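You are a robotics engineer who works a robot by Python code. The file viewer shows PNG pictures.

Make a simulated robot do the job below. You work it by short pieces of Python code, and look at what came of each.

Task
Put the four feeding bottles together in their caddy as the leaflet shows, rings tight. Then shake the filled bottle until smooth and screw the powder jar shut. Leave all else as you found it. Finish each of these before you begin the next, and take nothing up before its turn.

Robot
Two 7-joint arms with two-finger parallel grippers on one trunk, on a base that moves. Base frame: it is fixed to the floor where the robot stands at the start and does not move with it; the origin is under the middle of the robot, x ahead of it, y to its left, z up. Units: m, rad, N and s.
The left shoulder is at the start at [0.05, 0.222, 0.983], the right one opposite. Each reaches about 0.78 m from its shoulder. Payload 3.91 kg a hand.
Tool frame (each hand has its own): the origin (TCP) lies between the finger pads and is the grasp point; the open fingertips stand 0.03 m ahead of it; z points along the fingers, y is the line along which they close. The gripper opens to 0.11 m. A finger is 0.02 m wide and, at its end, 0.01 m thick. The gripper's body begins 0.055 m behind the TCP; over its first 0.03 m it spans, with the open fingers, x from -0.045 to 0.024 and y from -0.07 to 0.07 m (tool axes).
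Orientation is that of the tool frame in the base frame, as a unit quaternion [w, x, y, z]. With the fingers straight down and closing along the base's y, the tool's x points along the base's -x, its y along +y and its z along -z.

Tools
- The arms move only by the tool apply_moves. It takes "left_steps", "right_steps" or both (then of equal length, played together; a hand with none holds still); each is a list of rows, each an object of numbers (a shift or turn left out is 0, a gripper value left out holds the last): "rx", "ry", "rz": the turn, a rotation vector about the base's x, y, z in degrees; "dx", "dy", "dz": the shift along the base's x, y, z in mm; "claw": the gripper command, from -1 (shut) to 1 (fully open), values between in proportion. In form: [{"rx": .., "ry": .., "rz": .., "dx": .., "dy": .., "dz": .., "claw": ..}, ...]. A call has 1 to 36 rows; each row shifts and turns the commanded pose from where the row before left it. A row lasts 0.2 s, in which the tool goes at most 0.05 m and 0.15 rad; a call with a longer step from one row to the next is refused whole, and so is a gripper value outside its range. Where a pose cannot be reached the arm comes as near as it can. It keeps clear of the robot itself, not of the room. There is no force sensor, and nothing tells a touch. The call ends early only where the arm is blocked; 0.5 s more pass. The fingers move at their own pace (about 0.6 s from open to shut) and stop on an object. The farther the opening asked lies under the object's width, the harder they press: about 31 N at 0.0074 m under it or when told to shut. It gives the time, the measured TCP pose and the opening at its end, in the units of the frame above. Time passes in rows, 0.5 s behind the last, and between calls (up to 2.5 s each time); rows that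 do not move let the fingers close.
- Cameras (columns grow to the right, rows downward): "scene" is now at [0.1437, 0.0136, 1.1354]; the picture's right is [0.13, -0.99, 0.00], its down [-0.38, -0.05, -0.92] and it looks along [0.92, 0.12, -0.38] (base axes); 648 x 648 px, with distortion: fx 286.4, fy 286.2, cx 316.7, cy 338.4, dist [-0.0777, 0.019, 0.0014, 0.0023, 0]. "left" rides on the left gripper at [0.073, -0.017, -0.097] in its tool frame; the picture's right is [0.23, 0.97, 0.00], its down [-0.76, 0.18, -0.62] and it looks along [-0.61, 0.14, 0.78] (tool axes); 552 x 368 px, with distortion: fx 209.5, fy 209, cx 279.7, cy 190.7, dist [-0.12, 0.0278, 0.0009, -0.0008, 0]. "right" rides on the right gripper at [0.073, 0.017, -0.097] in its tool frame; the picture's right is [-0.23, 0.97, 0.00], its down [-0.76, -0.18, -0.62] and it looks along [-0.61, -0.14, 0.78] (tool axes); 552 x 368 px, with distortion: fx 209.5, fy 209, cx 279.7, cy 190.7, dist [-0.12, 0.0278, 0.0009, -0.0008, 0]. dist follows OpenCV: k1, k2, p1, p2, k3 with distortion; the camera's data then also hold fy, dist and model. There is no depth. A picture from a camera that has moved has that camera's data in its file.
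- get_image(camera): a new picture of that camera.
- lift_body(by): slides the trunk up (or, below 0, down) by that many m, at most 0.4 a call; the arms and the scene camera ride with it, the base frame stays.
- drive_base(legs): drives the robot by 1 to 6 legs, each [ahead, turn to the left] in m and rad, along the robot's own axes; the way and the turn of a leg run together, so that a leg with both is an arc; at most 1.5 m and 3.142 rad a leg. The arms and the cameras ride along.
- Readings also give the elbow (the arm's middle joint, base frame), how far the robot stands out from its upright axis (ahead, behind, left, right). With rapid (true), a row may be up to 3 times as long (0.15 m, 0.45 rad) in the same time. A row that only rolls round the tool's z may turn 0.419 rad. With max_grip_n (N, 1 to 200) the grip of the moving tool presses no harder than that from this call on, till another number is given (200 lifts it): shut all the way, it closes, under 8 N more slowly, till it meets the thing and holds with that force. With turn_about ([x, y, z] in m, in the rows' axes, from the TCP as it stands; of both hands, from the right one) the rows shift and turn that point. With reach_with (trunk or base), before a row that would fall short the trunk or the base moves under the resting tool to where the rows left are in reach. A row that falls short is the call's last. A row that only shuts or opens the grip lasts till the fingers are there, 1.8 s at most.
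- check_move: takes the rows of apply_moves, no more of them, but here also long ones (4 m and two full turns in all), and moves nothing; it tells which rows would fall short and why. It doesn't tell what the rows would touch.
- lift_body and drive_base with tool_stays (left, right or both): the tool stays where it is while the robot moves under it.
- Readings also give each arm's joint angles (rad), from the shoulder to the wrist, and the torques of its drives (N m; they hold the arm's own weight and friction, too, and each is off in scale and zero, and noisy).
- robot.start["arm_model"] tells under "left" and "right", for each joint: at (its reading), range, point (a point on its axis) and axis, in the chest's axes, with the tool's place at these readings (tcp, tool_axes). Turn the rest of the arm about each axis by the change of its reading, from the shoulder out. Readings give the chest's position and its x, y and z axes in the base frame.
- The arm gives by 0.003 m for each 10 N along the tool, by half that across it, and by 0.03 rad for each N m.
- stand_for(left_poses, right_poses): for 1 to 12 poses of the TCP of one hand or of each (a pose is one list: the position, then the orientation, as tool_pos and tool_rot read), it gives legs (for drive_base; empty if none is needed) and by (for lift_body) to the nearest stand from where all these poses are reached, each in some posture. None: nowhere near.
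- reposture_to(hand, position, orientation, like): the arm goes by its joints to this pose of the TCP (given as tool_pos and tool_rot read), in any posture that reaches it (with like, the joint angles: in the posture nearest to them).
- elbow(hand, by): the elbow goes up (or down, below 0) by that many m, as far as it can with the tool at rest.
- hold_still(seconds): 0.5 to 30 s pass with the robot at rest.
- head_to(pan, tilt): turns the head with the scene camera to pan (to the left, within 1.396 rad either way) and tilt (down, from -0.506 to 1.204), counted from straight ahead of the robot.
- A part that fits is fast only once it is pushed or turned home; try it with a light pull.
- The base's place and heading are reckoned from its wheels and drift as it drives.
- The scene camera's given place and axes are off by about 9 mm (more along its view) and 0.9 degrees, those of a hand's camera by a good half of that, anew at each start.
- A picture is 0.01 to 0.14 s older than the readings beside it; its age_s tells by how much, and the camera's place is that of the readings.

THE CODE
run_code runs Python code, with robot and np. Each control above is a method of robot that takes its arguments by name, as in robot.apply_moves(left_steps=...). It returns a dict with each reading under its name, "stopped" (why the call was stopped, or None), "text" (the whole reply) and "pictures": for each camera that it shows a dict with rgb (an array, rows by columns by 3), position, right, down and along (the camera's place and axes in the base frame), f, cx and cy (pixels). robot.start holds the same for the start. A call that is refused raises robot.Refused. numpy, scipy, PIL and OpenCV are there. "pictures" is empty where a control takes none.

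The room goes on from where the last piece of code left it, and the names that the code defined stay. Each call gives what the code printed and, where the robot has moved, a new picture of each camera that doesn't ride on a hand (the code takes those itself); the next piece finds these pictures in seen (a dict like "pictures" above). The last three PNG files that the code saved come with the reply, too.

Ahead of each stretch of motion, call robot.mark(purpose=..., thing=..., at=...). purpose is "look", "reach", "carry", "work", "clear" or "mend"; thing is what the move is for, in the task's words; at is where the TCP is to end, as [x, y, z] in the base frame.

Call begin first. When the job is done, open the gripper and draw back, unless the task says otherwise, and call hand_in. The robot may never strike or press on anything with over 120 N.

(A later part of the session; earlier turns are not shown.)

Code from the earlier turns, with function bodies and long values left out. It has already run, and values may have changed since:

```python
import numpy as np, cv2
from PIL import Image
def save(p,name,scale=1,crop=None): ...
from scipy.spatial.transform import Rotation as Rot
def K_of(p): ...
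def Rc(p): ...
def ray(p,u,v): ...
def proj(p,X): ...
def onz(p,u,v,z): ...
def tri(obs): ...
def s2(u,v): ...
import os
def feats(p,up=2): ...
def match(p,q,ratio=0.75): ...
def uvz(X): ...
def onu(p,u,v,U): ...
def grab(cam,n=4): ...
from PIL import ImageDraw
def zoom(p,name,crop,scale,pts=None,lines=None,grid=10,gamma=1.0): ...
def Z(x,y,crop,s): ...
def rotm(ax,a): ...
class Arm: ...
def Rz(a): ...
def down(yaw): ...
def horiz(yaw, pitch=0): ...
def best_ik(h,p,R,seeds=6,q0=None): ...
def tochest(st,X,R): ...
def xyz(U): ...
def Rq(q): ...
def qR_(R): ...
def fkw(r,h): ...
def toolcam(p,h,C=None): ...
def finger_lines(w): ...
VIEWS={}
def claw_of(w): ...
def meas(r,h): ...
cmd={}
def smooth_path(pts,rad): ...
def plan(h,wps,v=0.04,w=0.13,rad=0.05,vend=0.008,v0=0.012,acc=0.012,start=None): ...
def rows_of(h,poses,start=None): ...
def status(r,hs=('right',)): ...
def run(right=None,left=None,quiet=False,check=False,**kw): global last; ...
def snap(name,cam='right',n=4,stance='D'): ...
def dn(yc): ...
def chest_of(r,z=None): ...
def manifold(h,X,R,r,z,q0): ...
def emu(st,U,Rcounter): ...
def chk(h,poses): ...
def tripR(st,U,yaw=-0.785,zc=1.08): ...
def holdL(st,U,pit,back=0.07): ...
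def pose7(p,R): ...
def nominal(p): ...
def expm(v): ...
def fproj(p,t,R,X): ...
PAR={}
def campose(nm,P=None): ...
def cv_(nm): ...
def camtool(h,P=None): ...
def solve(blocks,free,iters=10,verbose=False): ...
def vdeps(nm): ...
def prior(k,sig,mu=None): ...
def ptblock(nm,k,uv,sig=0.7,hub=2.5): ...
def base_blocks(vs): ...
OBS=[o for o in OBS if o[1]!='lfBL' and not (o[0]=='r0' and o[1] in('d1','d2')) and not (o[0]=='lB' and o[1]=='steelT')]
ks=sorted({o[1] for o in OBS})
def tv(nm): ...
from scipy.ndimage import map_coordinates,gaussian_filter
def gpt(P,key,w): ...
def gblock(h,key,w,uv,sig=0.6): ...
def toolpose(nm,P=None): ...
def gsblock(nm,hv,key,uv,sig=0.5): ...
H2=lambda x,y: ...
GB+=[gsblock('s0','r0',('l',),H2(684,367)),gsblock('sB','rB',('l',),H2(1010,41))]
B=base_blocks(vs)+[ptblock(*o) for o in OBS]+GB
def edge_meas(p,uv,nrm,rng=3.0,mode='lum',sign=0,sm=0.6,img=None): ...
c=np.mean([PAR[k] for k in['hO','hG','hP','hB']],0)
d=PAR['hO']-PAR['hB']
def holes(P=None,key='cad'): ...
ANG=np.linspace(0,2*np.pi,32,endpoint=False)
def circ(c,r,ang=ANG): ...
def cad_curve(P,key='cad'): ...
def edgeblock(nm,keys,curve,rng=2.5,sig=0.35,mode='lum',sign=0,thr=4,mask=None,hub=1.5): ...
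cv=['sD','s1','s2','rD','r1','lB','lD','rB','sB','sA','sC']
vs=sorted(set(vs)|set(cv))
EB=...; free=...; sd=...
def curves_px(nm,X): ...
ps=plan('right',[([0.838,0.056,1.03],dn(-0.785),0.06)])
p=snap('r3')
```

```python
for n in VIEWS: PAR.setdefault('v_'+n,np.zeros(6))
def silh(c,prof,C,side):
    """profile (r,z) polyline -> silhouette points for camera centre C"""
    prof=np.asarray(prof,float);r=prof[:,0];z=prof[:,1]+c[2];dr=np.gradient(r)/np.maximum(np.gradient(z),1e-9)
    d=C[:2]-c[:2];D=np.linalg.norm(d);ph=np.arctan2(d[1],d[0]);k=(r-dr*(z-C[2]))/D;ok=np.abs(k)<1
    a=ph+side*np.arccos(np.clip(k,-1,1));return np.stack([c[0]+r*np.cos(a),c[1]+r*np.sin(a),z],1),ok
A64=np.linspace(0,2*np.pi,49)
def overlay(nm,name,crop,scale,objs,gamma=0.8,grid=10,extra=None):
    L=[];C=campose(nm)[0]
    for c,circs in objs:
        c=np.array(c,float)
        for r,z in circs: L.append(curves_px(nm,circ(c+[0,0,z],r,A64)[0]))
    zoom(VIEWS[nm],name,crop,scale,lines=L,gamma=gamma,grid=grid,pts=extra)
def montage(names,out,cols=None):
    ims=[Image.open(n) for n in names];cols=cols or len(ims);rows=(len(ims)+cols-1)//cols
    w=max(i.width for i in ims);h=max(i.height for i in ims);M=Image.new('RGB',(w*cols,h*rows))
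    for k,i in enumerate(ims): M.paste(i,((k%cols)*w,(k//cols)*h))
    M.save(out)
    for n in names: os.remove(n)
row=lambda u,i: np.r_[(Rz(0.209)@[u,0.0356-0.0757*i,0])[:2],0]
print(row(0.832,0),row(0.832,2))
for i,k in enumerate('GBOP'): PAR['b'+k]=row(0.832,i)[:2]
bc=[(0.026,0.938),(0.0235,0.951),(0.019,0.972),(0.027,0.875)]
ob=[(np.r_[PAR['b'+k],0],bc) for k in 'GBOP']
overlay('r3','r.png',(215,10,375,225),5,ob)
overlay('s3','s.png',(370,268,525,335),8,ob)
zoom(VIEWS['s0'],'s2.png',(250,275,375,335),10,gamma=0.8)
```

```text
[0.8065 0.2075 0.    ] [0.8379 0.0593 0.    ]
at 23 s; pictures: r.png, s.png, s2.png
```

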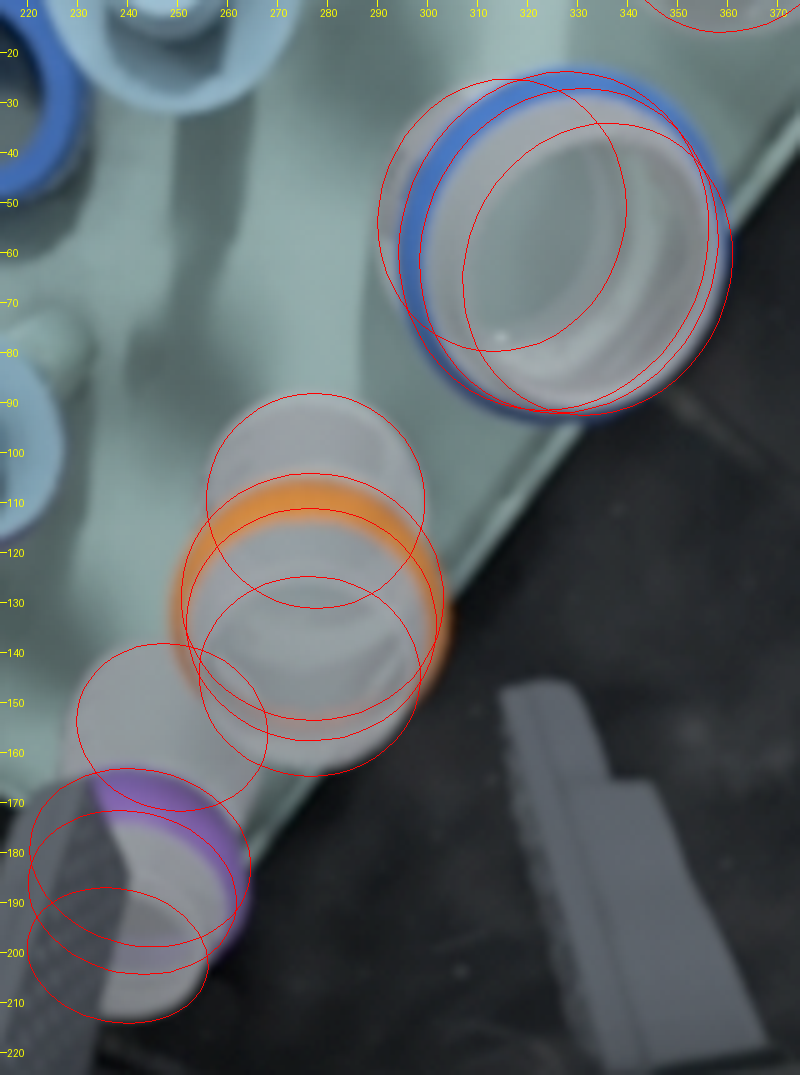

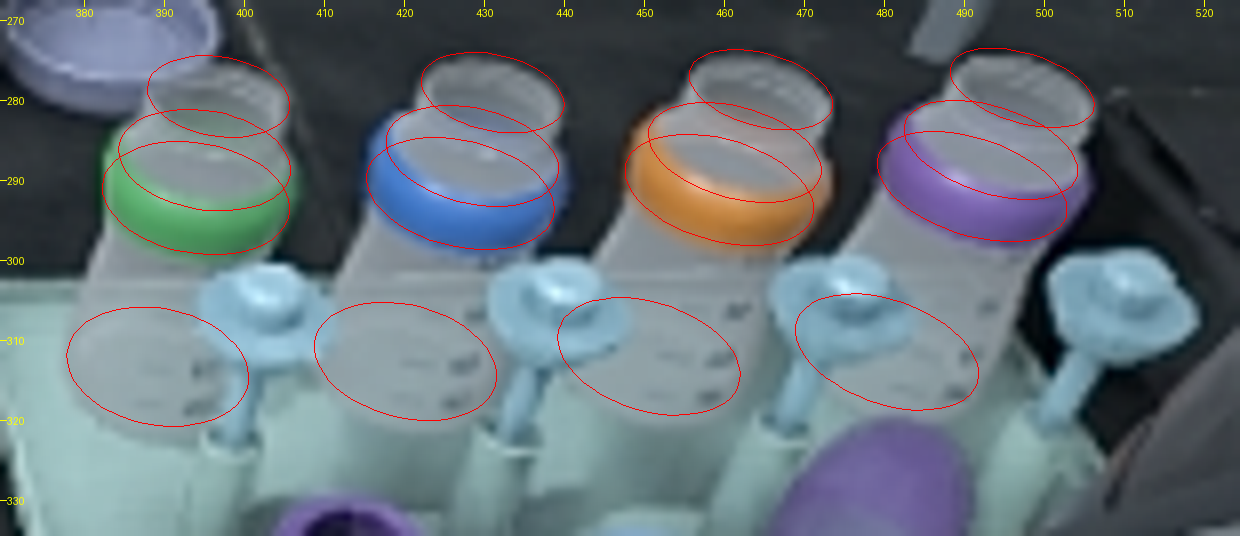

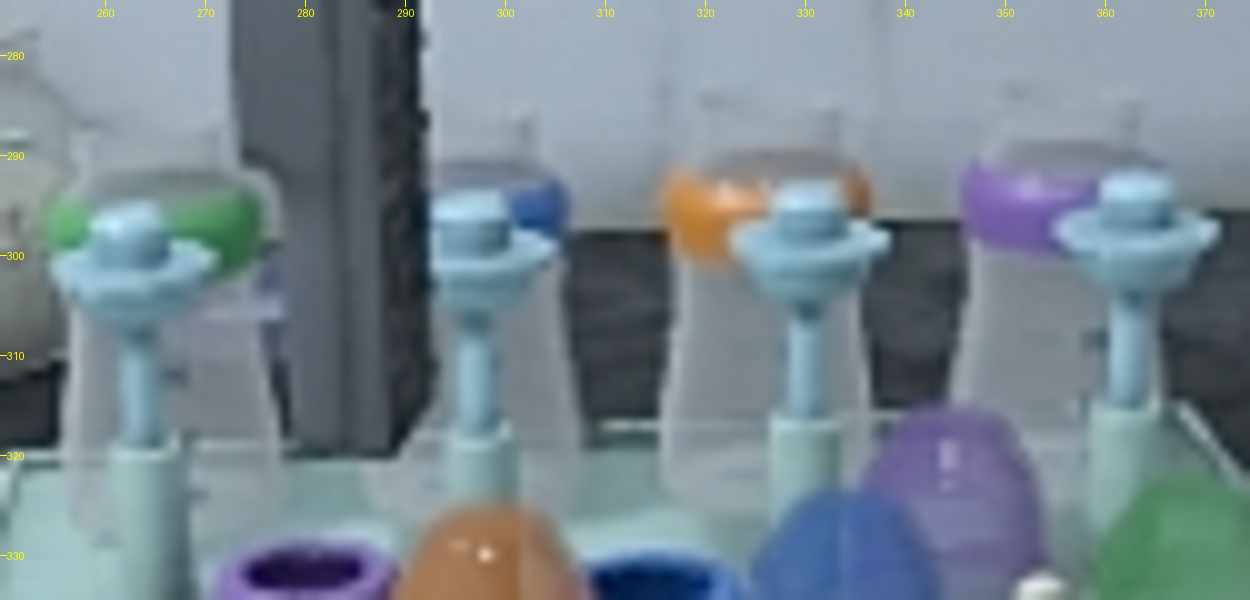

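```python
def sat_img(p):
    if 'sat' not in p:
        a=p['rgb'].astype(np.float32);p['sat']=(a.max(2)-a.min(2))[...,None]
    return p['sat']
def poly_mask(nm,w=None):
    """True where the picture is free of the own gripper"""
    p=VIEWS[nm]
    if p['cam']=='scene': return lambda uv,X:np.ones(len(uv),bool)
    h=p['cam'];w=w or p['r'][h+'_width'];t,R=camtool(h);M=np.zeros(p['rgb'].shape[:2],np.uint8)
    for s in(-1,1):
        for z0,z1,th in[(0.004,0.030,0.0105),(-0.056,0.006,0.016)]:
            Q=np.array([[x,s*(w/2+y),z] for x in(-.0105,.0105) for y in(0.0005,th) for z in(z0,z1)])
            cv2.fillConvexPoly(M,cv2.convexHull(fproj(p,t,R,Q).round().astype(np.int32)),1)
    top=fproj(p,t,R,np.array([[0.019,y,-0.055] for y in np.linspace(-.07,.07,15)]))
    cv2.fillPoly(M,[np.vstack([top,[[551,367],[0,367]]]).round().astype(np.int32)],1)
    M=cv2.dilate(M,np.ones((3,3),np.uint8))
    def f(uv,X):
        i=np.clip(uv.round().astype(int),0,[551,367]);return M[i[:,1],i[:,0]]==0
    return f
def revblock(nm,keys,cfn,proffn,arc=(0,180),n=48,img='col',sign=0,rng=2.0,thr=3,sig=0.5,mask=None,hub=1.5,fmask=True):
    """cfn(P)->centre (3) or (centre,Rtilt); proffn(P)->(k,2) profile; outline of it for azimuths arc (deg from the camera's side)"""
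    p=VIEWS[nm];t,R=campose(nm)
    def cR(P):
        c=cfn(P);return c if isinstance(c,tuple) else (c,np.eye(3))
    c,S=cR(PAR);C=S.T@(t-c);pr=np.atleast_2d(np.array(proffn(PAR),float))
    a=np.linspace(-180,180,n,endpoint=False)+180/n;a=a[(np.abs(a)>=arc[0])&(np.abs(a)<=arc[1])];ph=np.arctan2(C[1],C[0])+np.radians(a)
    e=np.stack([np.cos(ph),np.sin(ph),0*ph],1);rho=e@C
    idx=np.arctan2(pr[None,:,0]-rho[:,None],C[2]-pr[None,:,1]).argmax(1)
    def curve(P):
        c,S=cR(P);q=np.atleast_2d(np.array(proffn(P),float))[idx];return c+(e*q[:,:1]+np.outer(q[:,1],[0,0,1]))@S.T
    X=curve(PAR);T=np.stack([-np.sin(ph),np.cos(ph),0*ph],1)@S.T
    uv=fproj(p,t,R,X);tn=fproj(p,t,R,X+T*1e-4)-uv;tn/=np.linalg.norm(tn,axis=1)[:,None];nr=np.stack([-tn[:,1],tn[:,0]],1)
    out=fproj(p,t,R,X+1e-4*e@S.T)-uv;nr*=np.sign((out*nr).sum(1))[:,None]     # outward
    if isinstance(img,str) and img=='sat': o,st=edge_meas(p,uv,nr,rng,'lum',sign,img=sat_img(p))
    else: o,st=edge_meas(p,uv,nr,rng,img,sign)
    ok=st>thr
    if fmask: ok&=poly_mask(nm)(uv,X)
    if mask is not None: ok&=mask(uv,X)
    m=(uv+nr*o[:,None])[ok];nr=nr[ok]
    def f(P): return ((fproj(p,*campose(nm,P),curve(P)[ok])-m)*nr).sum(1)/sig
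    f.m=m;f.nm=nm;f.uv=lambda:fproj(p,*campose(nm),curve(PAR));f.sig=sig
    return (vdeps(nm)+list(keys),f,hub)
def showfit(nm,blocks,name,scale=None,pad=10,gamma=0.8,size=520):
    bs=[b[1] for b in blocks if getattr(b[1],'nm',None)==nm];U=np.vstack([b.uv() for b in bs]);M=np.vstack([b.m for b in bs])
    lo=np.maximum(U.min(0)-pad,0).astype(int);hi=np.minimum(U.max(0)+pad,VIEWS[nm]['rgb'].shape[1::-1]).astype(int)
    scale=scale or size/max(hi-lo);crop=(int(lo[0]),int(lo[1]),int(hi[0]),int(hi[1]))
    zoom(VIEWS[nm],name,crop,scale,gamma=gamma,grid=20)
    im=Image.open(name);d=ImageDraw.Draw(im)
    for Q,col in((U,(255,0,0)),(M,(255,255,0))):
        for q in Q:
            x,y=(q+0.5-lo)*scale;d.ellipse([x-1,y-1,x+1,y+1],fill=col)
    im.save(name)
def rep(blocks):
    for b in blocks:
        f=b[1]
        if hasattr(f,'m'):
            r_=f(PAR)*getattr(f,'sig',1);print(f.nm,len(r_),'rms %.2f mean %.2f'%(np.sqrt(np.median(r_**2))*1.48,np.median(r_)) if len(r_) else '',end=' | ')
    print()
PAR['sh_bot']=np.array([0.971,0.0185,0.0235,-0.018,0.0265,-0.024,0.0245,-0.034]) # ztop, rneck, band top r,z, band max r,z, band low r,z
def band_prof(P):
    zt,rn,ru,zu,rm,zm,rl,zl=P['sh_bot'];t=np.linspace(0,np.pi/2,6)
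    return np.vstack([np.stack([ru+(rm-ru)*np.sin(t),zm+(zu-zm)*np.cos(t)],1),np.stack([rl+(rm-rl)*np.cos(t),zm+(zl-zm)*t/(np.pi/2)],1)[1:]])
def bot_blocks(nm,keys,cfn,rng=2.0,rim=True):
    B=[revblock(nm,keys+['sh_bot'],cfn,lambda P:P['sh_bot'][2:4],arc=(0,80),img='sat',sign=1,rng=rng,thr=5),
       revblock(nm,keys+['sh_bot'],cfn,band_prof,arc=(0,110),img='sat',sign=-1,rng=rng,thr=5)]
    if rim: B.append(revblock(nm,keys+['sh_bot'],cfn,lambda P:[P['sh_bot'][1],0],arc=(120,180),img='lum',sign=-1,rng=rng,thr=5))
    return B
bv={'r3':'BOP','r2':'GBO','s3':'GBOP','s1':'GB','sB':'GBOP','sC':'GBOP','r1':'GBO'}
vs=sorted(set(vs)|set(bv))
for k,uv in dict(trayFR=(45,149),teat4=(62,110),teat3=(264,143),ringO=(205,165),ringB=(417,55),vent3=(403,197),vent4=(349,331)).items(): OBS.append(('r3',k,np.array(H2(*uv))))
OBS=[o for o in OBS if not o[1].startswith('bot')];ks=sorted({o[1] for o in OBS})
for it in range(3):
    BB=sum([bot_blocks(n,['b'+k],lambda P,k=k:np.r_[P['b'+k],P['sh_bot'][0]],rng=2.5 if it==0 else 1.5) for n,kk in bv.items() for k in kk],[])
    free=['c_scene','c_left','c_right','st_0','g_tip','g_scr','g_led','cad','sh_bot','bG','bB','bO','bP']+['v_'+n for n in vs]+ks
    sd=solve(base_blocks(vs)+[ptblock(*o) for o in OBS]+GB+EB+BB+[prior('sh_bot',[.003]*8,[0.971,0.0185,0.0235,-0.018,0.0265,-0.024,0.0245,-0.034])],free,3)
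for k in free[:13]: print(k,PAR[k],sd[k])
showfit('r3',BB,'r.png',size=900);showfit('s3',BB,'s.png',size=1100)
```

```text
c_scene [-0.0016  0.0128 -0.0019 -0.0123 -0.0089  0.0037] [0.0005 0.0007 0.0008 0.0011 0.0011 0.001 ]
c_left [ 0.0015 -0.0003  0.0095 -0.0055  0.0071  0.0074] [0.0002 0.0005 0.0009 0.0015 0.0012 0.0012]
c_right [ 0.0032 -0.0038 -0.0114 -0.0038  0.0005 -0.0015] [0.0002 0.0005 0.0009 0.0015 0.0011 0.0011]
st_0 [-0.0001 -0.0031 -0.0311] [0.0008 0.0009 0.0012]
g_tip [0.0092 0.0013 0.029 ] [0.0002 0.0003 0.0006]
g_scr [ 0.0228  0.0253  0.0462 -0.066 ] [0.0005 0.0001 0.0002 0.0008]
g_led [ 0.0243  0.0065 -0.09  ] [0.0009 0.0002 0.0009]
cad [0.4924 0.5832 0.3309 0.8952 0.076  0.0289 0.1563 0.045  0.0446] [0.0007 0.0005 0.0012 0.0011 0.0001 0.0001 0.0002 0.0001 0.0001]
sh_bot [ 0.97    0.0188  0.0223 -0.0171  0.0263 -0.0209  0.0242 -0.0343] [0.0011 0.0002 0.0001 0.0002 0.0001 0.0006 0.0002 0.0002]
bG [0.8053 0.2075] [0.0007 0.0005]
bB [0.8209 0.1332] [0.0007 0.0005]
bO [0.8365 0.0591] [0.0007 0.0006]
bP [ 0.8521 -0.0154] [0.0008 0.0007]
at 23 s; pictures: r.png, s.png
```

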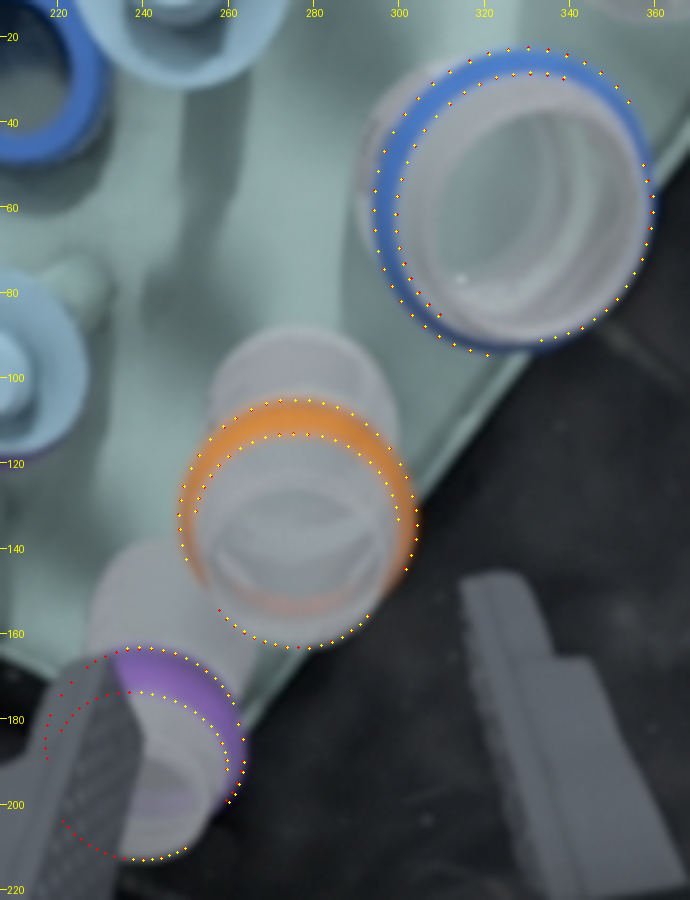

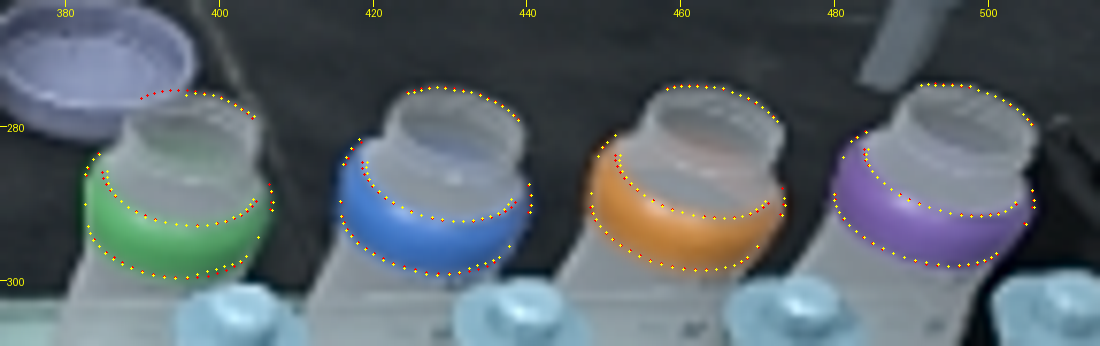

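```python
PAR['hb']=np.array([0.866,0.0289])
for it in range(3):
    HB=[revblock(n,['hb'],lambda P,k=k:np.r_[holes()[k][:2],P['hb'][0]],lambda P:[0.0289,0],arc=(125,180),img='col',rng=3 if it==0 else 1.5,thr=1.5) for n in ['r1','sD','s1','s3'] for k in 'OGPB']
    sd=solve(HB,['hb'],3)
print(PAR['hb'],sd);rep(HB)
showfit('s3',HB,'s.png',size=1100)
# caddy's bottom front edge -> counter height
PAR['zc']=np.array([0.862])
def cadfoot(P):
    x,y,a,z,pt,rh,L,fr,bk=P['cad'];s=np.linspace(-L,L,30)*0.9
    return np.stack([-fr+0*s,s,0*s],1)@Rz(a).T+[x,y,P['zc'][0]],np.tile(Rz(a)[:,1],(30,1))
for n in ['sD','s3','sB','sA']:
    PAR['zc']=np.array([0.862])
    for it in range(2): b=edgeblock(n,['zc'],cadfoot,rng=2.5,sign=1,thr=5);solve([b],['zc'],3)
    print(n,PAR['zc'])
# posts of the vents / discs
overlay('r3','r.png',(230,70,320,170),8,[(np.r_[PAR['bO'],0],[(0.027,0.875),(0.024,0.868)])])
x,R=toolpose('r3');print(x-cmd['right'][0],np.degrees(Rot.from_matrix(R@cmd['right'][1].T).as_rotvec()))
for n in ['r1','r2']:
    x,R=toolpose(n);c=VIEWS[n]['cmd']['right'];print(x-c[0],np.degrees(Rot.from_matrix(R@c[1].T).as_rotvec()))
overlay('sC','s2.png',(195,55,340,160),8,[(np.r_[PAR['b'+k],0],[(0.027,0.875),(0.024,0.868)]) for k in 'GBOP'])
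```

```text
[0.8684 0.0289] {'hb': array([ 0.0001, 31.6228])}
r1 12 rms 0.22 mean -0.14 | r1 13 rms 0.30 mean -0.20 | r1 14 rms 0.34 mean -0.23 | r1 14 rms 0.21 mean -0.13 | sD 12 rms 0.42 mean 0.27 | sD 11 rms 0.23 mean 0.09 | sD 12 rms 0.24 mean 0.16 | sD 12 rms 0.25 mean -0.03 | s1 13 rms 0.39 mean 0.15 | s1 12 rms 0.25 mean 0.13 | s1 13 rms 0.21 mean 0.01 | s1 12 rms 0.14 mean 0.09 | s3 8 rms 0.10 mean -0.01 | s3 13 rms 0.09 mean -0.03 | s3 11 rms 0.25 mean -0.15 | s3 13 rms 0.14 mean -0.04 | 
sD [0.866]
s3 [0.8661]
sB [0.8657]
sA [0.8656]
[0.0007 0.0014 0.0002] [0.0971 0.1328 0.0803]
[ 0.0012 -0.0002  0.    ] [0.184  0.1712 0.3379]
[0.0002 0.0007 0.0006] [ 0.1718 -0.0094  0.1395]
at 23 s; pictures: s.png, r.png, s2.png
```

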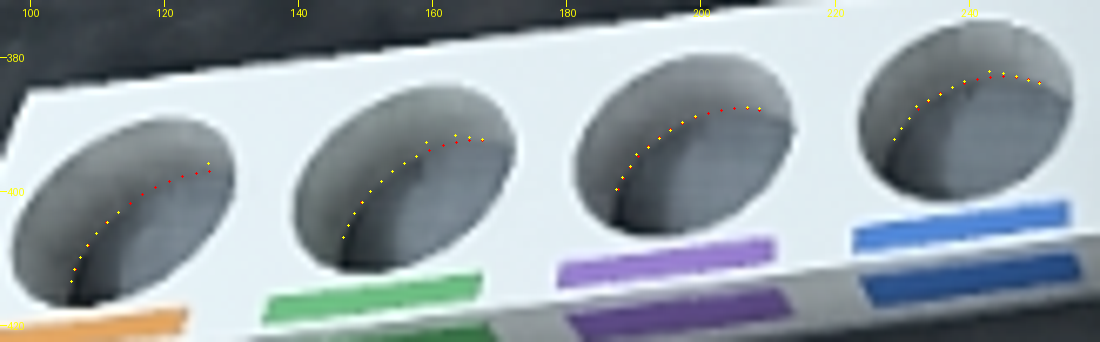

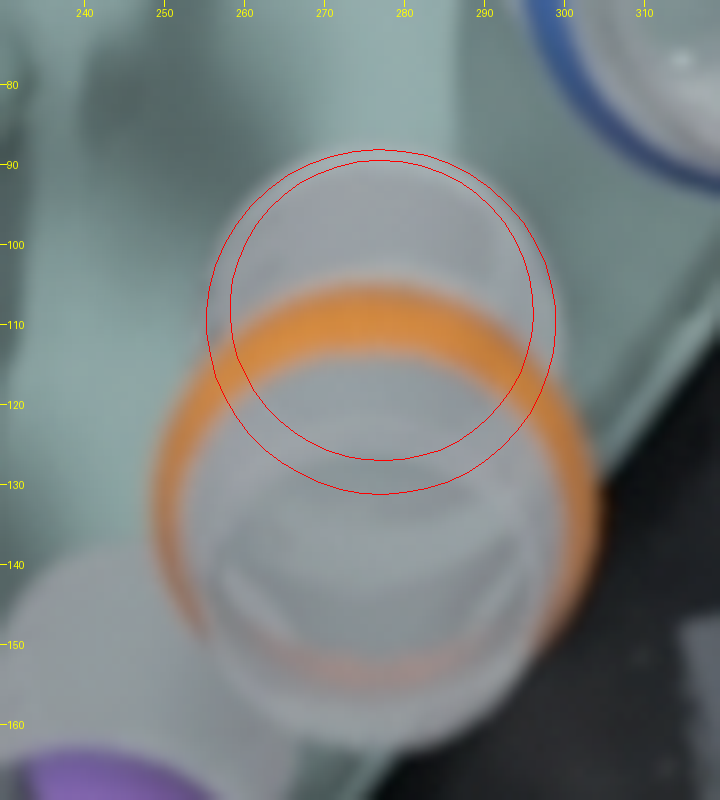

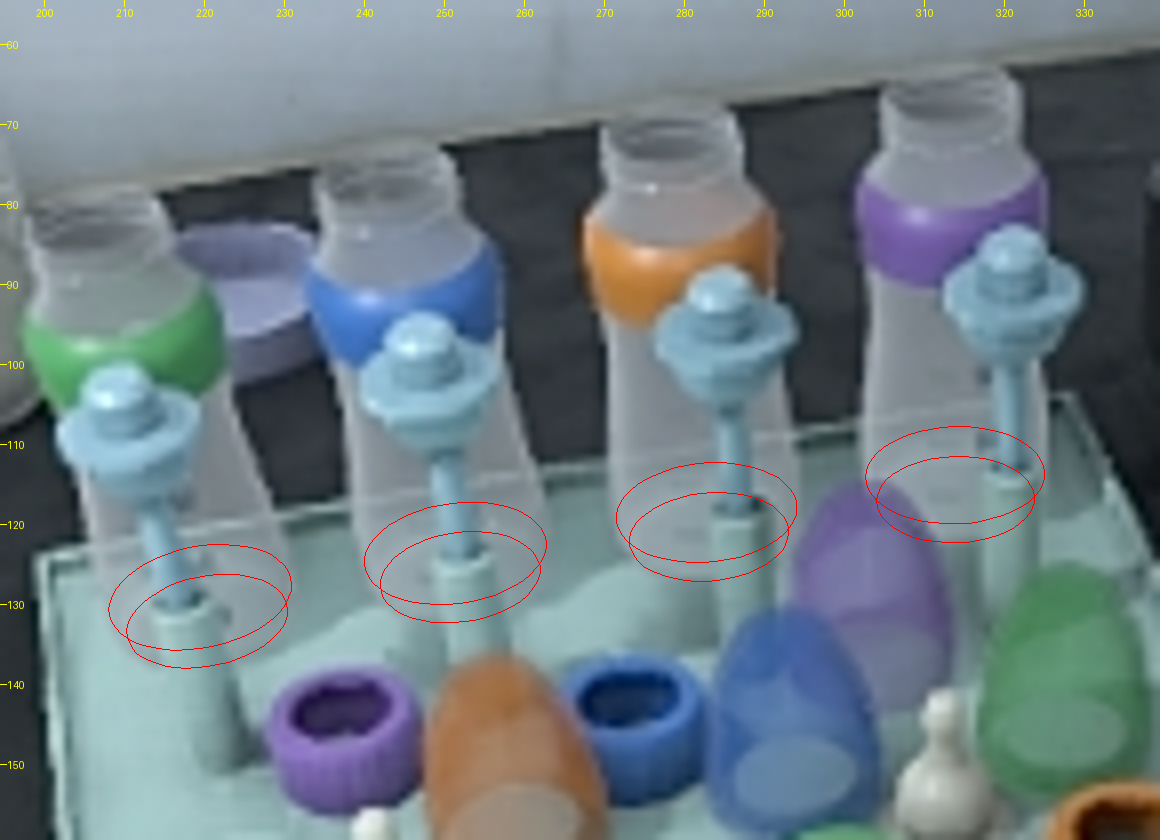

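```python
cmd['right'][0]=cmd['right'][0]+[0.0007,0.0006,0.0003];cmd['right'][1]=expm(np.radians([0.15,0.1,0.19]))@cmd['right'][1]
def grip_rows(h,w,ps=None,n=1):
    s=ps[-1] if ps else cmd[h];return [[s[0],s[1],w]]*n
def rest(ps,n=1): return ps+[ps[-1]]*n
def snapv(name,cam='right',n=3):
    p=snap(name,cam,n,STANCE);PAR['v_'+name]=np.zeros(6);return p
STANCE='D'
g=np.r_[PAR['bO'],0.987]
robot.mark(purpose="reach",thing="orange feeding bottle",at=list(g))
ps=plan('right',[(g,dn(-0.785),0.052)],v=0.02,vend=0.006)
ps=rest(ps,1)
run(right=ps+grip_rows('right',0.031,ps))
p=snapv('r4');zoom(p,'r.png',(190,80,370,250),5)
```

```text
t=24.7 right pos [0.8374 0.0595 0.9866] err mm [ 0.9  0.4 -0.4] deg [-0.22  0.06 -0.26] w 0.035
   q [ 1.69  1.87 -1.83  1.43 -1.59  1.43 -2.03] tau [ 5.42 -1.75  7.32 -1.05 -0.01  0.13  0.14] elb [ 0.58 -0.07  1.22] chest z 1.2328
at 25 s; pictures: scene, r.png
```

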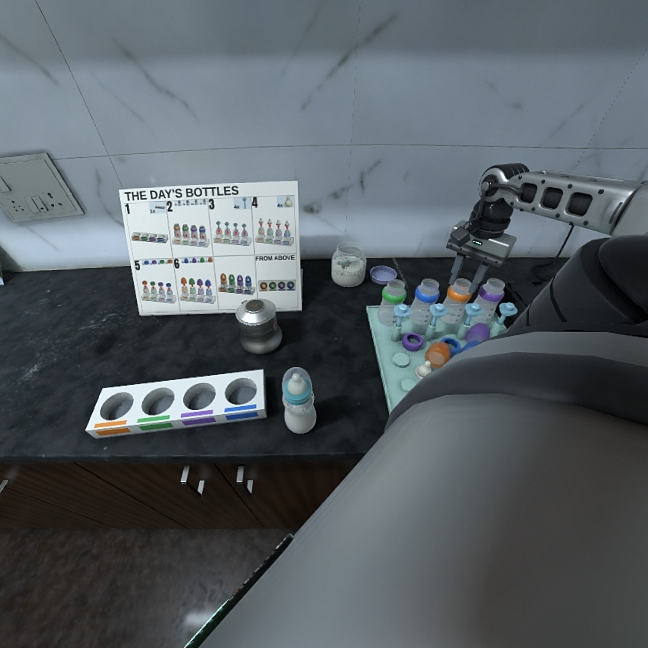

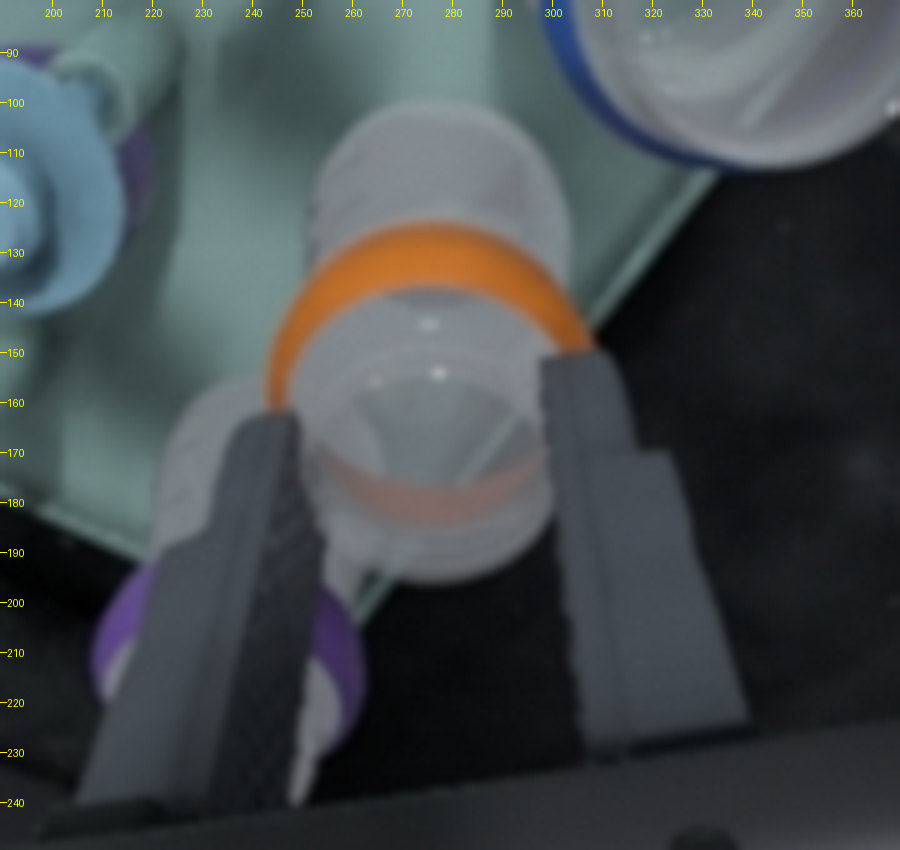

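```python
PAR['sh_base']=np.array([0.0,0.0])
def base_prof(P):
    dr,dz=P['sh_base'];return np.array([[0.021,-0.101],[0.0245,-0.0995],[0.0262,-0.097],[0.0273,-0.093],[0.0278,-0.089],[0.028,-0.085],[0.0277,-0.08],[0.027,-0.075]])+[dr,dz]
def posefn(key): return lambda P:(P[key][:3],expm([P[key][3],P[key][4],0]))
def base_block(nm,keys,cfn,rng=2.0): return revblock(nm,keys+['sh_base'],cfn,base_prof,arc=(0,75),img='col',rng=rng,thr=2.5)
def in_tool(nm,key):
    x,R=toolpose(nm);c,S=posefn(key)(PAR);return R.T@(c-x),R.T@S[:,2]
PAR['o']=np.r_[PAR['bO'],0.970,0,0]
for it in range(3):
    Bk=bot_blocks('r4',['o'],posefn('o'),rng=2.0)+[base_block('r4',['o'],posefn('o'))]
    sd=solve(Bk+[prior('o',[.003,.003,.001,.003,.003],np.r_[PAR['bO'],0.970,0,0]),prior('sh_base',[.001,.002])],['o','sh_base'],3)
print(PAR['o'],PAR['sh_base'],in_tool('r4','o'));rep(Bk);showfit('r4',Bk,'r2.png')
HO=holes();YC=PAR['cad'][2]
tgt=np.r_[HO['O'][:2],1.025]
robot.mark(purpose="carry",thing="orange feeding bottle",at=list(np.r_[HO['O'][:2],0.986]))
g=cmd['right'][0]
wps=[(np.r_[g[:2],1.118],None),(xyz([0.68,0.28,1.118]),dn(-0.2)),(np.r_[tgt[:2],1.10],down(YC)),(tgt,None)]
ps=plan('right',wps,v=0.045,rad=[0.02,0.15,0.06])
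c=run(right=ps,check=True)
if 'every row' in c['text']:
    run(right=ps)
    p=snapv('r5');snapv('s5','scene');zoom(p,'r.png',(150,30,400,250),4)
```

```text
[0.837  0.0596 0.9699 0.001  0.0027] [-0.0003 -0.0031] (array([-0.    ,  0.0001,  0.0167]), array([-0.0053, -0.002 , -1.    ]))
r4 17 rms 0.27 mean 0.11 | r4 20 rms 0.39 mean -0.06 | r4 13 rms 0.23 mean 0.00 | r4 20 rms 0.29 mean -0.01 | 
25 rows: every row is in reach
t=30.1 right pos [0.4533 0.6917 1.0239] err mm [-2.   0.7 -1.1] deg [-0.21 -0.15 -0.2 ] w 0.0346
   q [ 1.56 -0.03 -1.61  0.88 -1.56  1.53 -1.58] tau [22.97 -0.01  5.67 -0.92 -0.09  0.13  0.18] elb [0.53 0.41 1.23] chest z 1.2312
at 30 s; pictures: scene, r2.png, r.png
```

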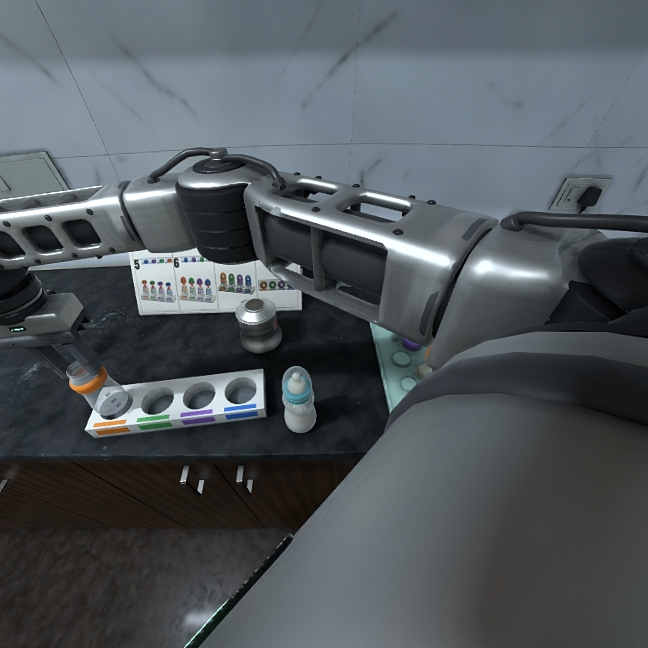

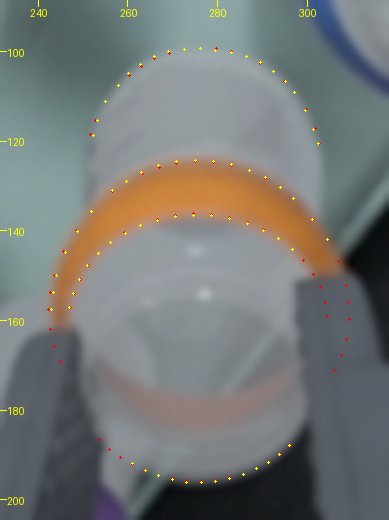

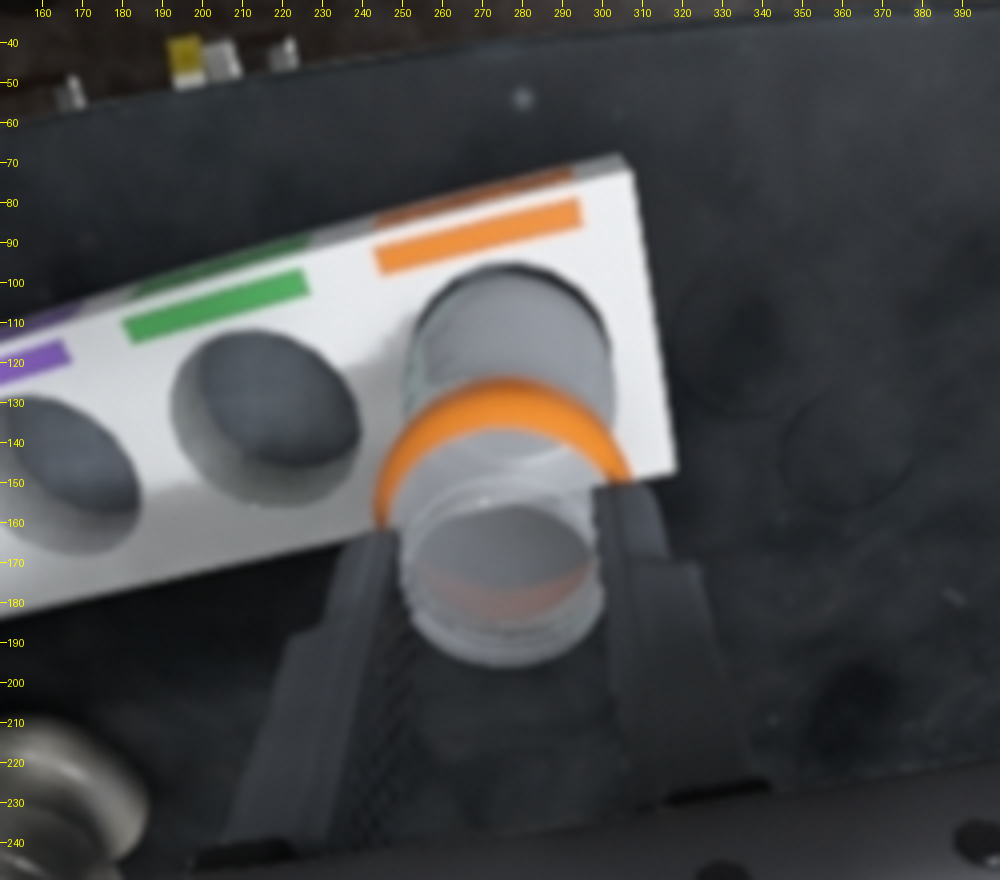

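```python
def view_prior(nm): return prior('v_'+nm,[.0007]*3+[.002]*3)
def far_from(nm,cs,rad_px):
    def f(uv,X):
        ok=poly_mask(nm)(uv,X)
        for c in cs: ok&=np.linalg.norm(uv-c,axis=1)>rad_px
        return ok
    return f
def hull_mask(nm,objs,dil=2):
    p=VIEWS[nm];M=np.zeros(p['rgb'].shape[:2],np.uint8)
    for c,circs in objs:
        Q=np.vstack([curves_px(nm,circ(np.array(c)+[0,0,z],r)[0]) for r,z in circs])
        cv2.fillConvexPoly(M,cv2.convexHull(Q.round().astype(np.int32)),1)
    M=cv2.dilate(M,np.ones((2*dil+1,2*dil+1),np.uint8));pm=poly_mask(nm)
    def f(uv,X):
        i=np.clip(uv.round().astype(int),0,[M.shape[1]-1,M.shape[0]-1]);return (M[i[:,1],i[:,0]]==0)&pm(uv,X)
    return f
BOTC=[(0.019,0),(0.0265,-0.022),(0.028,-0.087),(0.024,-0.101)]
def held_bottle(nm,placed,t0=(0,0,0.0167)):
    x,R=toolpose(nm);c0=x+R@np.array(t0);PAR['o']=np.r_[c0,0,0]
    for it in range(3):
        m=hull_mask(nm,[(PAR['o'][:3],BOTC)]+[(np.r_[holes()[k][:2],0.969],BOTC) for k in placed])
        E=[edgeblock(nm,['cad'],cad_curve,rng=2.5 if it==0 else 1.5,sign=1,thr=8,sig=0.6,mask=m)]
        Bk=bot_blocks(nm,['o'],posefn('o'),rng=2.0)+[base_block(nm,['o'],posefn('o'))]
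        solve(E+Bk+[view_prior(nm),prior('o',[.003,.003,.001,.02,.02],np.r_[c0,0,0])],['o','v_'+nm],3)
    c,S=posefn('o')(PAR);rep(E+Bk);return c,c-0.09*S[:,2],E,Bk
top,foot,E,Bk=held_bottle('r5',[])
print(PAR['v_r5']*1000,in_tool('r5','o'));print('top-hole',(top-HO['O'])*1000,'foot-hole',(foot-HO['O'])*1000)
x,R=toolpose('r5');print((x-cmd['right'][0])*1000,np.degrees(Rot.from_matrix(R@cmd['right'][1].T).as_rotvec()))
showfit('r5',Bk,'r2.png')
```

```text
r5 162 rms 0.34 mean -0.09 | r5 17 rms 0.17 mean -0.08 | r5 20 rms 0.56 mean 0.31 | r5 14 rms 0.20 mean -0.07 | r5 7 rms 0.73 mean -0.47 | 
[-0.1769 -0.3935  0.1671  0.194  -0.3311  0.1525] (array([-0.0003,  0.0001,  0.0167]), array([-0.0155, -0.0066, -0.9999]))
top-hole [ -1.6956   0.3374 112.6688] foot-hole [-2.9515  0.2091 22.6777]
[-1.9795  0.2395 -0.4764] [-0.1513 -0.1628 -0.2039]
at 30 s; pictures: r2.png
```

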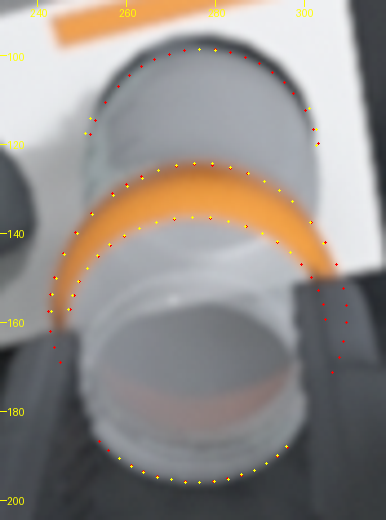

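```python
c=cmd['right'][0]+[0.002,-0.0003,0]
ps=plan('right',[(np.r_[c[:2],1.018],None),(np.r_[c[:2],0.9845],None)],v=0.009,rad=0.003,v0=0.006,vend=0.004)
run(right=ps)
p=snapv('r6');snapv('s6','scene');zoom(p,'r.png',(150,30,400,250),4)
top,foot,E,Bk=held_bottle('r6',[])
print(PAR['v_r6']*1000,in_tool('r6','o'));print('top',top,(top-HO['O'])*1000)
x,R=toolpose('r6');print((x-cmd['right'][0])*1000,np.degrees(Rot.from_matrix(R@cmd['right'][1].T).as_rotvec()))
```

```text
t=31.6 right pos [0.4559 0.6908 0.9862] err mm [-1.4  0.1  1.7] deg [-0.32 -0.17 -0.2 ] w 0.0346
   q [ 1.49 -0.04 -1.64  0.85 -1.59  1.47 -1.6 ] tau [21.14 -0.51  4.63 -0.94 -0.35  0.05  0.19] elb [0.52 0.41 1.2 ] chest z 1.2313
r6 148 rms 0.46 mean -0.16 | r6 17 rms 0.37 mean 0.16 | r6 20 rms 0.53 mean -0.21 | r6 14 rms 0.12 mean -0.02 | r6 17 rms 1.15 mean -0.00 | 
[-0.0879 -0.1636  0.0087  1.11   -0.0108  0.8807] (array([ 0.0002, -0.    ,  0.0166]), array([ 0.0198, -0.0108, -0.9997]))
top [0.4561 0.6909 0.9698] [ 0.7572 -0.0727 74.5857]
[-1.056   0.3713  1.8303] [-0.1336 -0.1381 -0.1465]
at 32 s; pictures: scene, r.png
```

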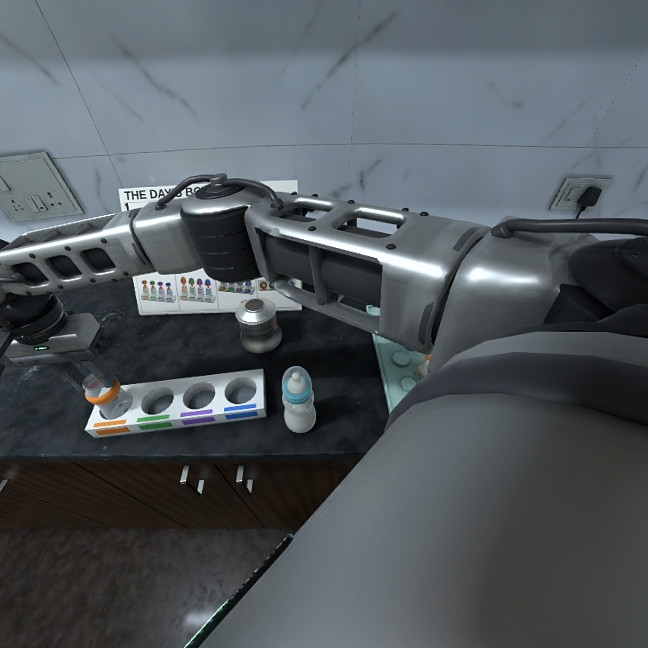

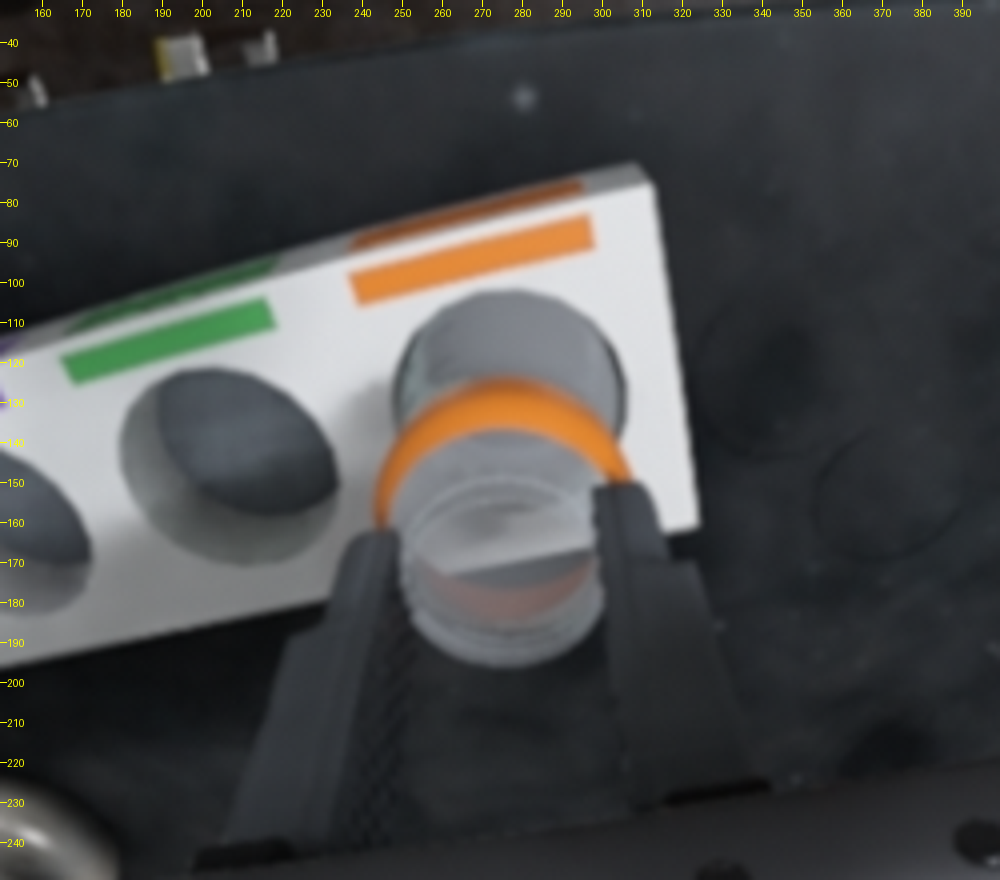

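```python
CORR=lambda z: xyz([0.68,0.28,z])
vi=[6]
def nxt(cam='right'):
    vi[0]+=1;n=cam[0]+str(vi[0]);snapv(n,cam);return n
def safe_run(ps,h='right',**kw):
    for i in range(0,len(ps),36):
        if i==0:
            c=robot.check_move(**{h+'_steps':rows_of(h,ps[:36])})
            if 'every row' not in c['text']: print(c['text']);raise RuntimeError('short')
    r=run(**{h:ps},**kw)
    if r['stopped']: raise RuntimeError('stopped')
    return r
def release_and_fetch(thing_old,thing,wopen,g,Rg,wapp,wgrip,zup=1.06,zapp=None,via=None,vend=0.005):
    c=cmd['right'][0]
    robot.mark(purpose="clear",thing=thing_old,at=[c[0],c[1],zup])
    ps=grip_rows('right',wopen)
    wps=[(np.r_[c[:2],zup],None,wopen),(CORR(max(zup,1.06)),dn(-0.2),wapp)]+(via or [])+[(np.r_[g[:2],zapp or g[2]+0.06],Rg,wapp),(g,Rg,wapp)]
    pp=plan('right',wps,v=0.045,rad=[0.025,0.15]+[0.1]*len(via or [])+[0.035],start=ps[-1],vend=vend)
    k=next(i for i,q in enumerate(pp) if np.linalg.norm(q[0][:2]-c[:2])>0.01)
    allp=ps+pp
    ck=robot.check_move(right_steps=rows_of('right',allp[:36]))
    if 'every row' not in ck['text']: print(ck['text']);raise RuntimeError('short')
    if wgrip is not None: pp=pp+grip_rows('right',wgrip,pp)
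    return ps,pp
def fetch_bottle(old,name,k):
    g=np.r_[PAR['b'+k]+[-0.0005,-0.0003],0.987]
    ps,pp=release_and_fetch(old,name,0.056,g,dn(-0.785),0.056,None)
    run(right=ps,quiet=True)
    robot.mark(purpose="reach",thing=name,at=list(g))
    pp=rest(pp,1);safe_run(pp+grip_rows('right',0.031,pp))
    n=nxt();x,R=toolpose(n);c0=x+R@[0,0,0.0167];PAR['o']=np.r_[c0,0,0]
    for it in range(3):
        Bk=bot_blocks(n,['o'],posefn('o'),rng=2.5)+[base_block(n,['o'],posefn('o'))]
        solve(Bk+[prior('o',[.003,.003,.001,.02,.02],np.r_[c0,0,0])],['o'],3)
    print(n,PAR['o'],in_tool(n,'o'));rep(Bk);showfit(n,Bk,'r2.png',pad=30);return n
n=fetch_bottle("orange feeding bottle","green feeding bottle",'G')
```

```text
t=37.5 right pos [0.8035 0.2073 0.9869] err mm [-1.3  0.1 -0.1] deg [ 0.08 -0.14  0.1 ] w 0.0349
   q [ 1.42  1.64 -1.6   1.64 -1.57  1.39 -1.6 ] tau [ 9.52  1.84  7.49 -1.12 -0.04  0.12  0.14] elb [ 0.63 -0.02  1.23] chest z 1.2301
r7 [0.8045 0.207  0.9708 0.011  0.0052] (array([-0.0008,  0.    ,  0.0166]), array([-0.0129, -0.0044, -0.9999]))
r7 16 rms 0.19 mean 0.05 | r7 20 rms 0.53 mean -0.01 | r7 13 rms 0.29 mean -0.15 | r7 17 rms 0.36 mean -0.00 |
at 38 s; pictures: scene, r2.png
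```

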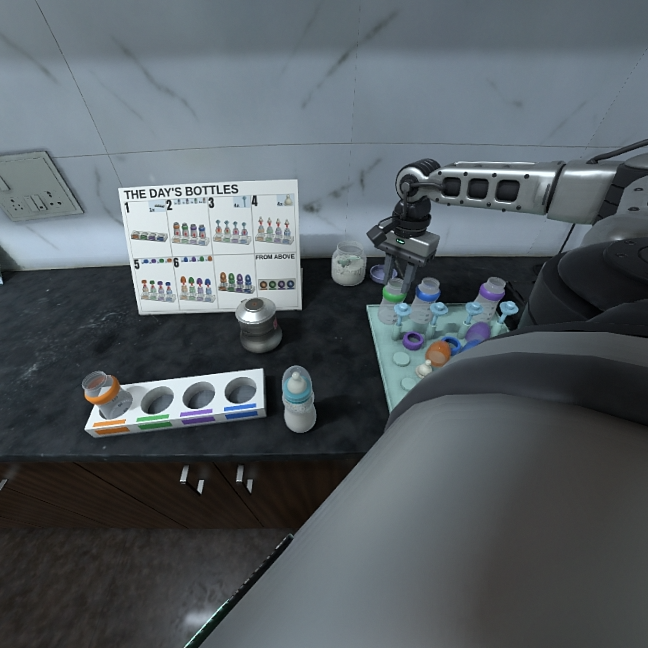

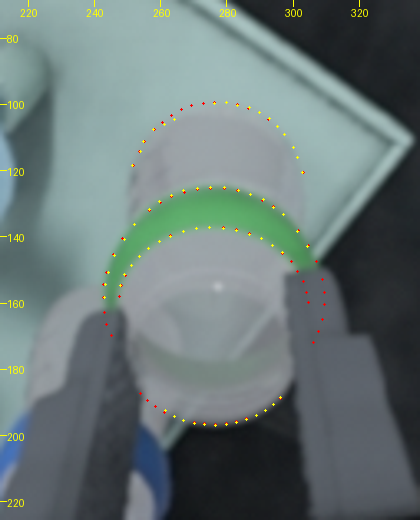

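```python
def view_by_caddy(nm,objs):
    for it in range(3):
        m=hull_mask(nm,objs)
        E=[edgeblock(nm,['cad'],cad_curve,rng=2.5 if it==0 else 1.5,sign=1,thr=8,sig=0.6,mask=m)]
        solve(E+[view_prior(nm)],['v_'+nm],3)
    return E
def carry_bottle(name,k,placed,t):
    t=np.array(t);Rt=down(YC);H=holes()[k]
    tg=np.r_[(H-Rt@t)[:2]+BIAS,1.025]
    robot.mark(purpose="carry",thing=name,at=[tg[0],tg[1],0.986])
    g=cmd['right'][0]
    wps=[(np.r_[g[:2],1.118],None),(CORR(1.118),dn(-0.2)),(np.r_[tg[:2],1.11],Rt),(tg,None)]
    safe_run(plan('right',wps,v=0.045,rad=[0.02,0.15,0.05 if k!='B' else 0.03]))
    n=nxt();x,R=toolpose(n)
    E=view_by_caddy(n,[(x+R@t,BOTC)]+[(np.r_[holes()[j][:2],0.97],BOTC) for j in placed]);rep(E)
    x,R=toolpose(n);foot=x+R@(t+[0,0,0.07]);d=(H-foot)[:2];print(n,'view corr',PAR['v_'+n]*1000,'to go',d*1000)
    c0=x+R@t;PAR['o']=np.r_[c0,0,0]
    for it in range(2):
        Bk=bot_blocks(n,['o'],posefn('o'),rng=2.5);solve(Bk+[prior('o',[.003,.003,.001,.005,.005],np.r_[c0,0,0])],['o'],3)
    t2=in_tool(n,'o')[0];print('in hand',t2)
    assert np.linalg.norm(d)<0.004 and np.linalg.norm(t2-t)<0.002
    c=cmd['right'][0]+np.r_[d,0]
    run(right=plan('right',[(np.r_[c[:2],1.018],None),(np.r_[c[:2],0.9845],None)],v=0.009,rad=0.003,v0=0.006,vend=0.004))
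    n=nxt();zoom(VIEWS[n],'r.png',(150,30,400,250),3)
BIAS=np.array([0.0012,-0.0002])
carry_bottle("green feeding bottle",'G',['O'],(-0.0007,0,0.0167))
```

```text
t=41.9 right pos [0.4803 0.6189 1.0254] err mm [-0.3  0.2  0.4] deg [-0.11 -0.02 -0.2 ] w 0.0349
   q [ 1.51  0.28 -1.52  1.37 -1.63  1.6  -1.41] tau [21.41  0.06  7.41 -0.73 -0.05  0.13  0.12] elb [0.6  0.36 1.21] chest z 1.2242
r8 123 rms 0.41 mean -0.20 | 
r8 view corr [ 0.0975 -0.0155 -0.3274  1.0512 -0.1021  1.3086] to go [-1.0037  0.3286]
in hand [-0.0008  0.0001  0.0168]
t=43.5 right pos [0.4799 0.6191 0.9863] err mm [0.4 0.1 1.8] deg [-0.21 -0.15 -0.2 ] w 0.0349
   q [ 1.44  0.27 -1.56  1.34 -1.69  1.52 -1.42] tau [20.3  -0.08  6.21 -0.48 -0.1   0.02  0.17] elb [0.59 0.36 1.2 ] chest z 1.2328
at 44 s; pictures: scene, r.png
```

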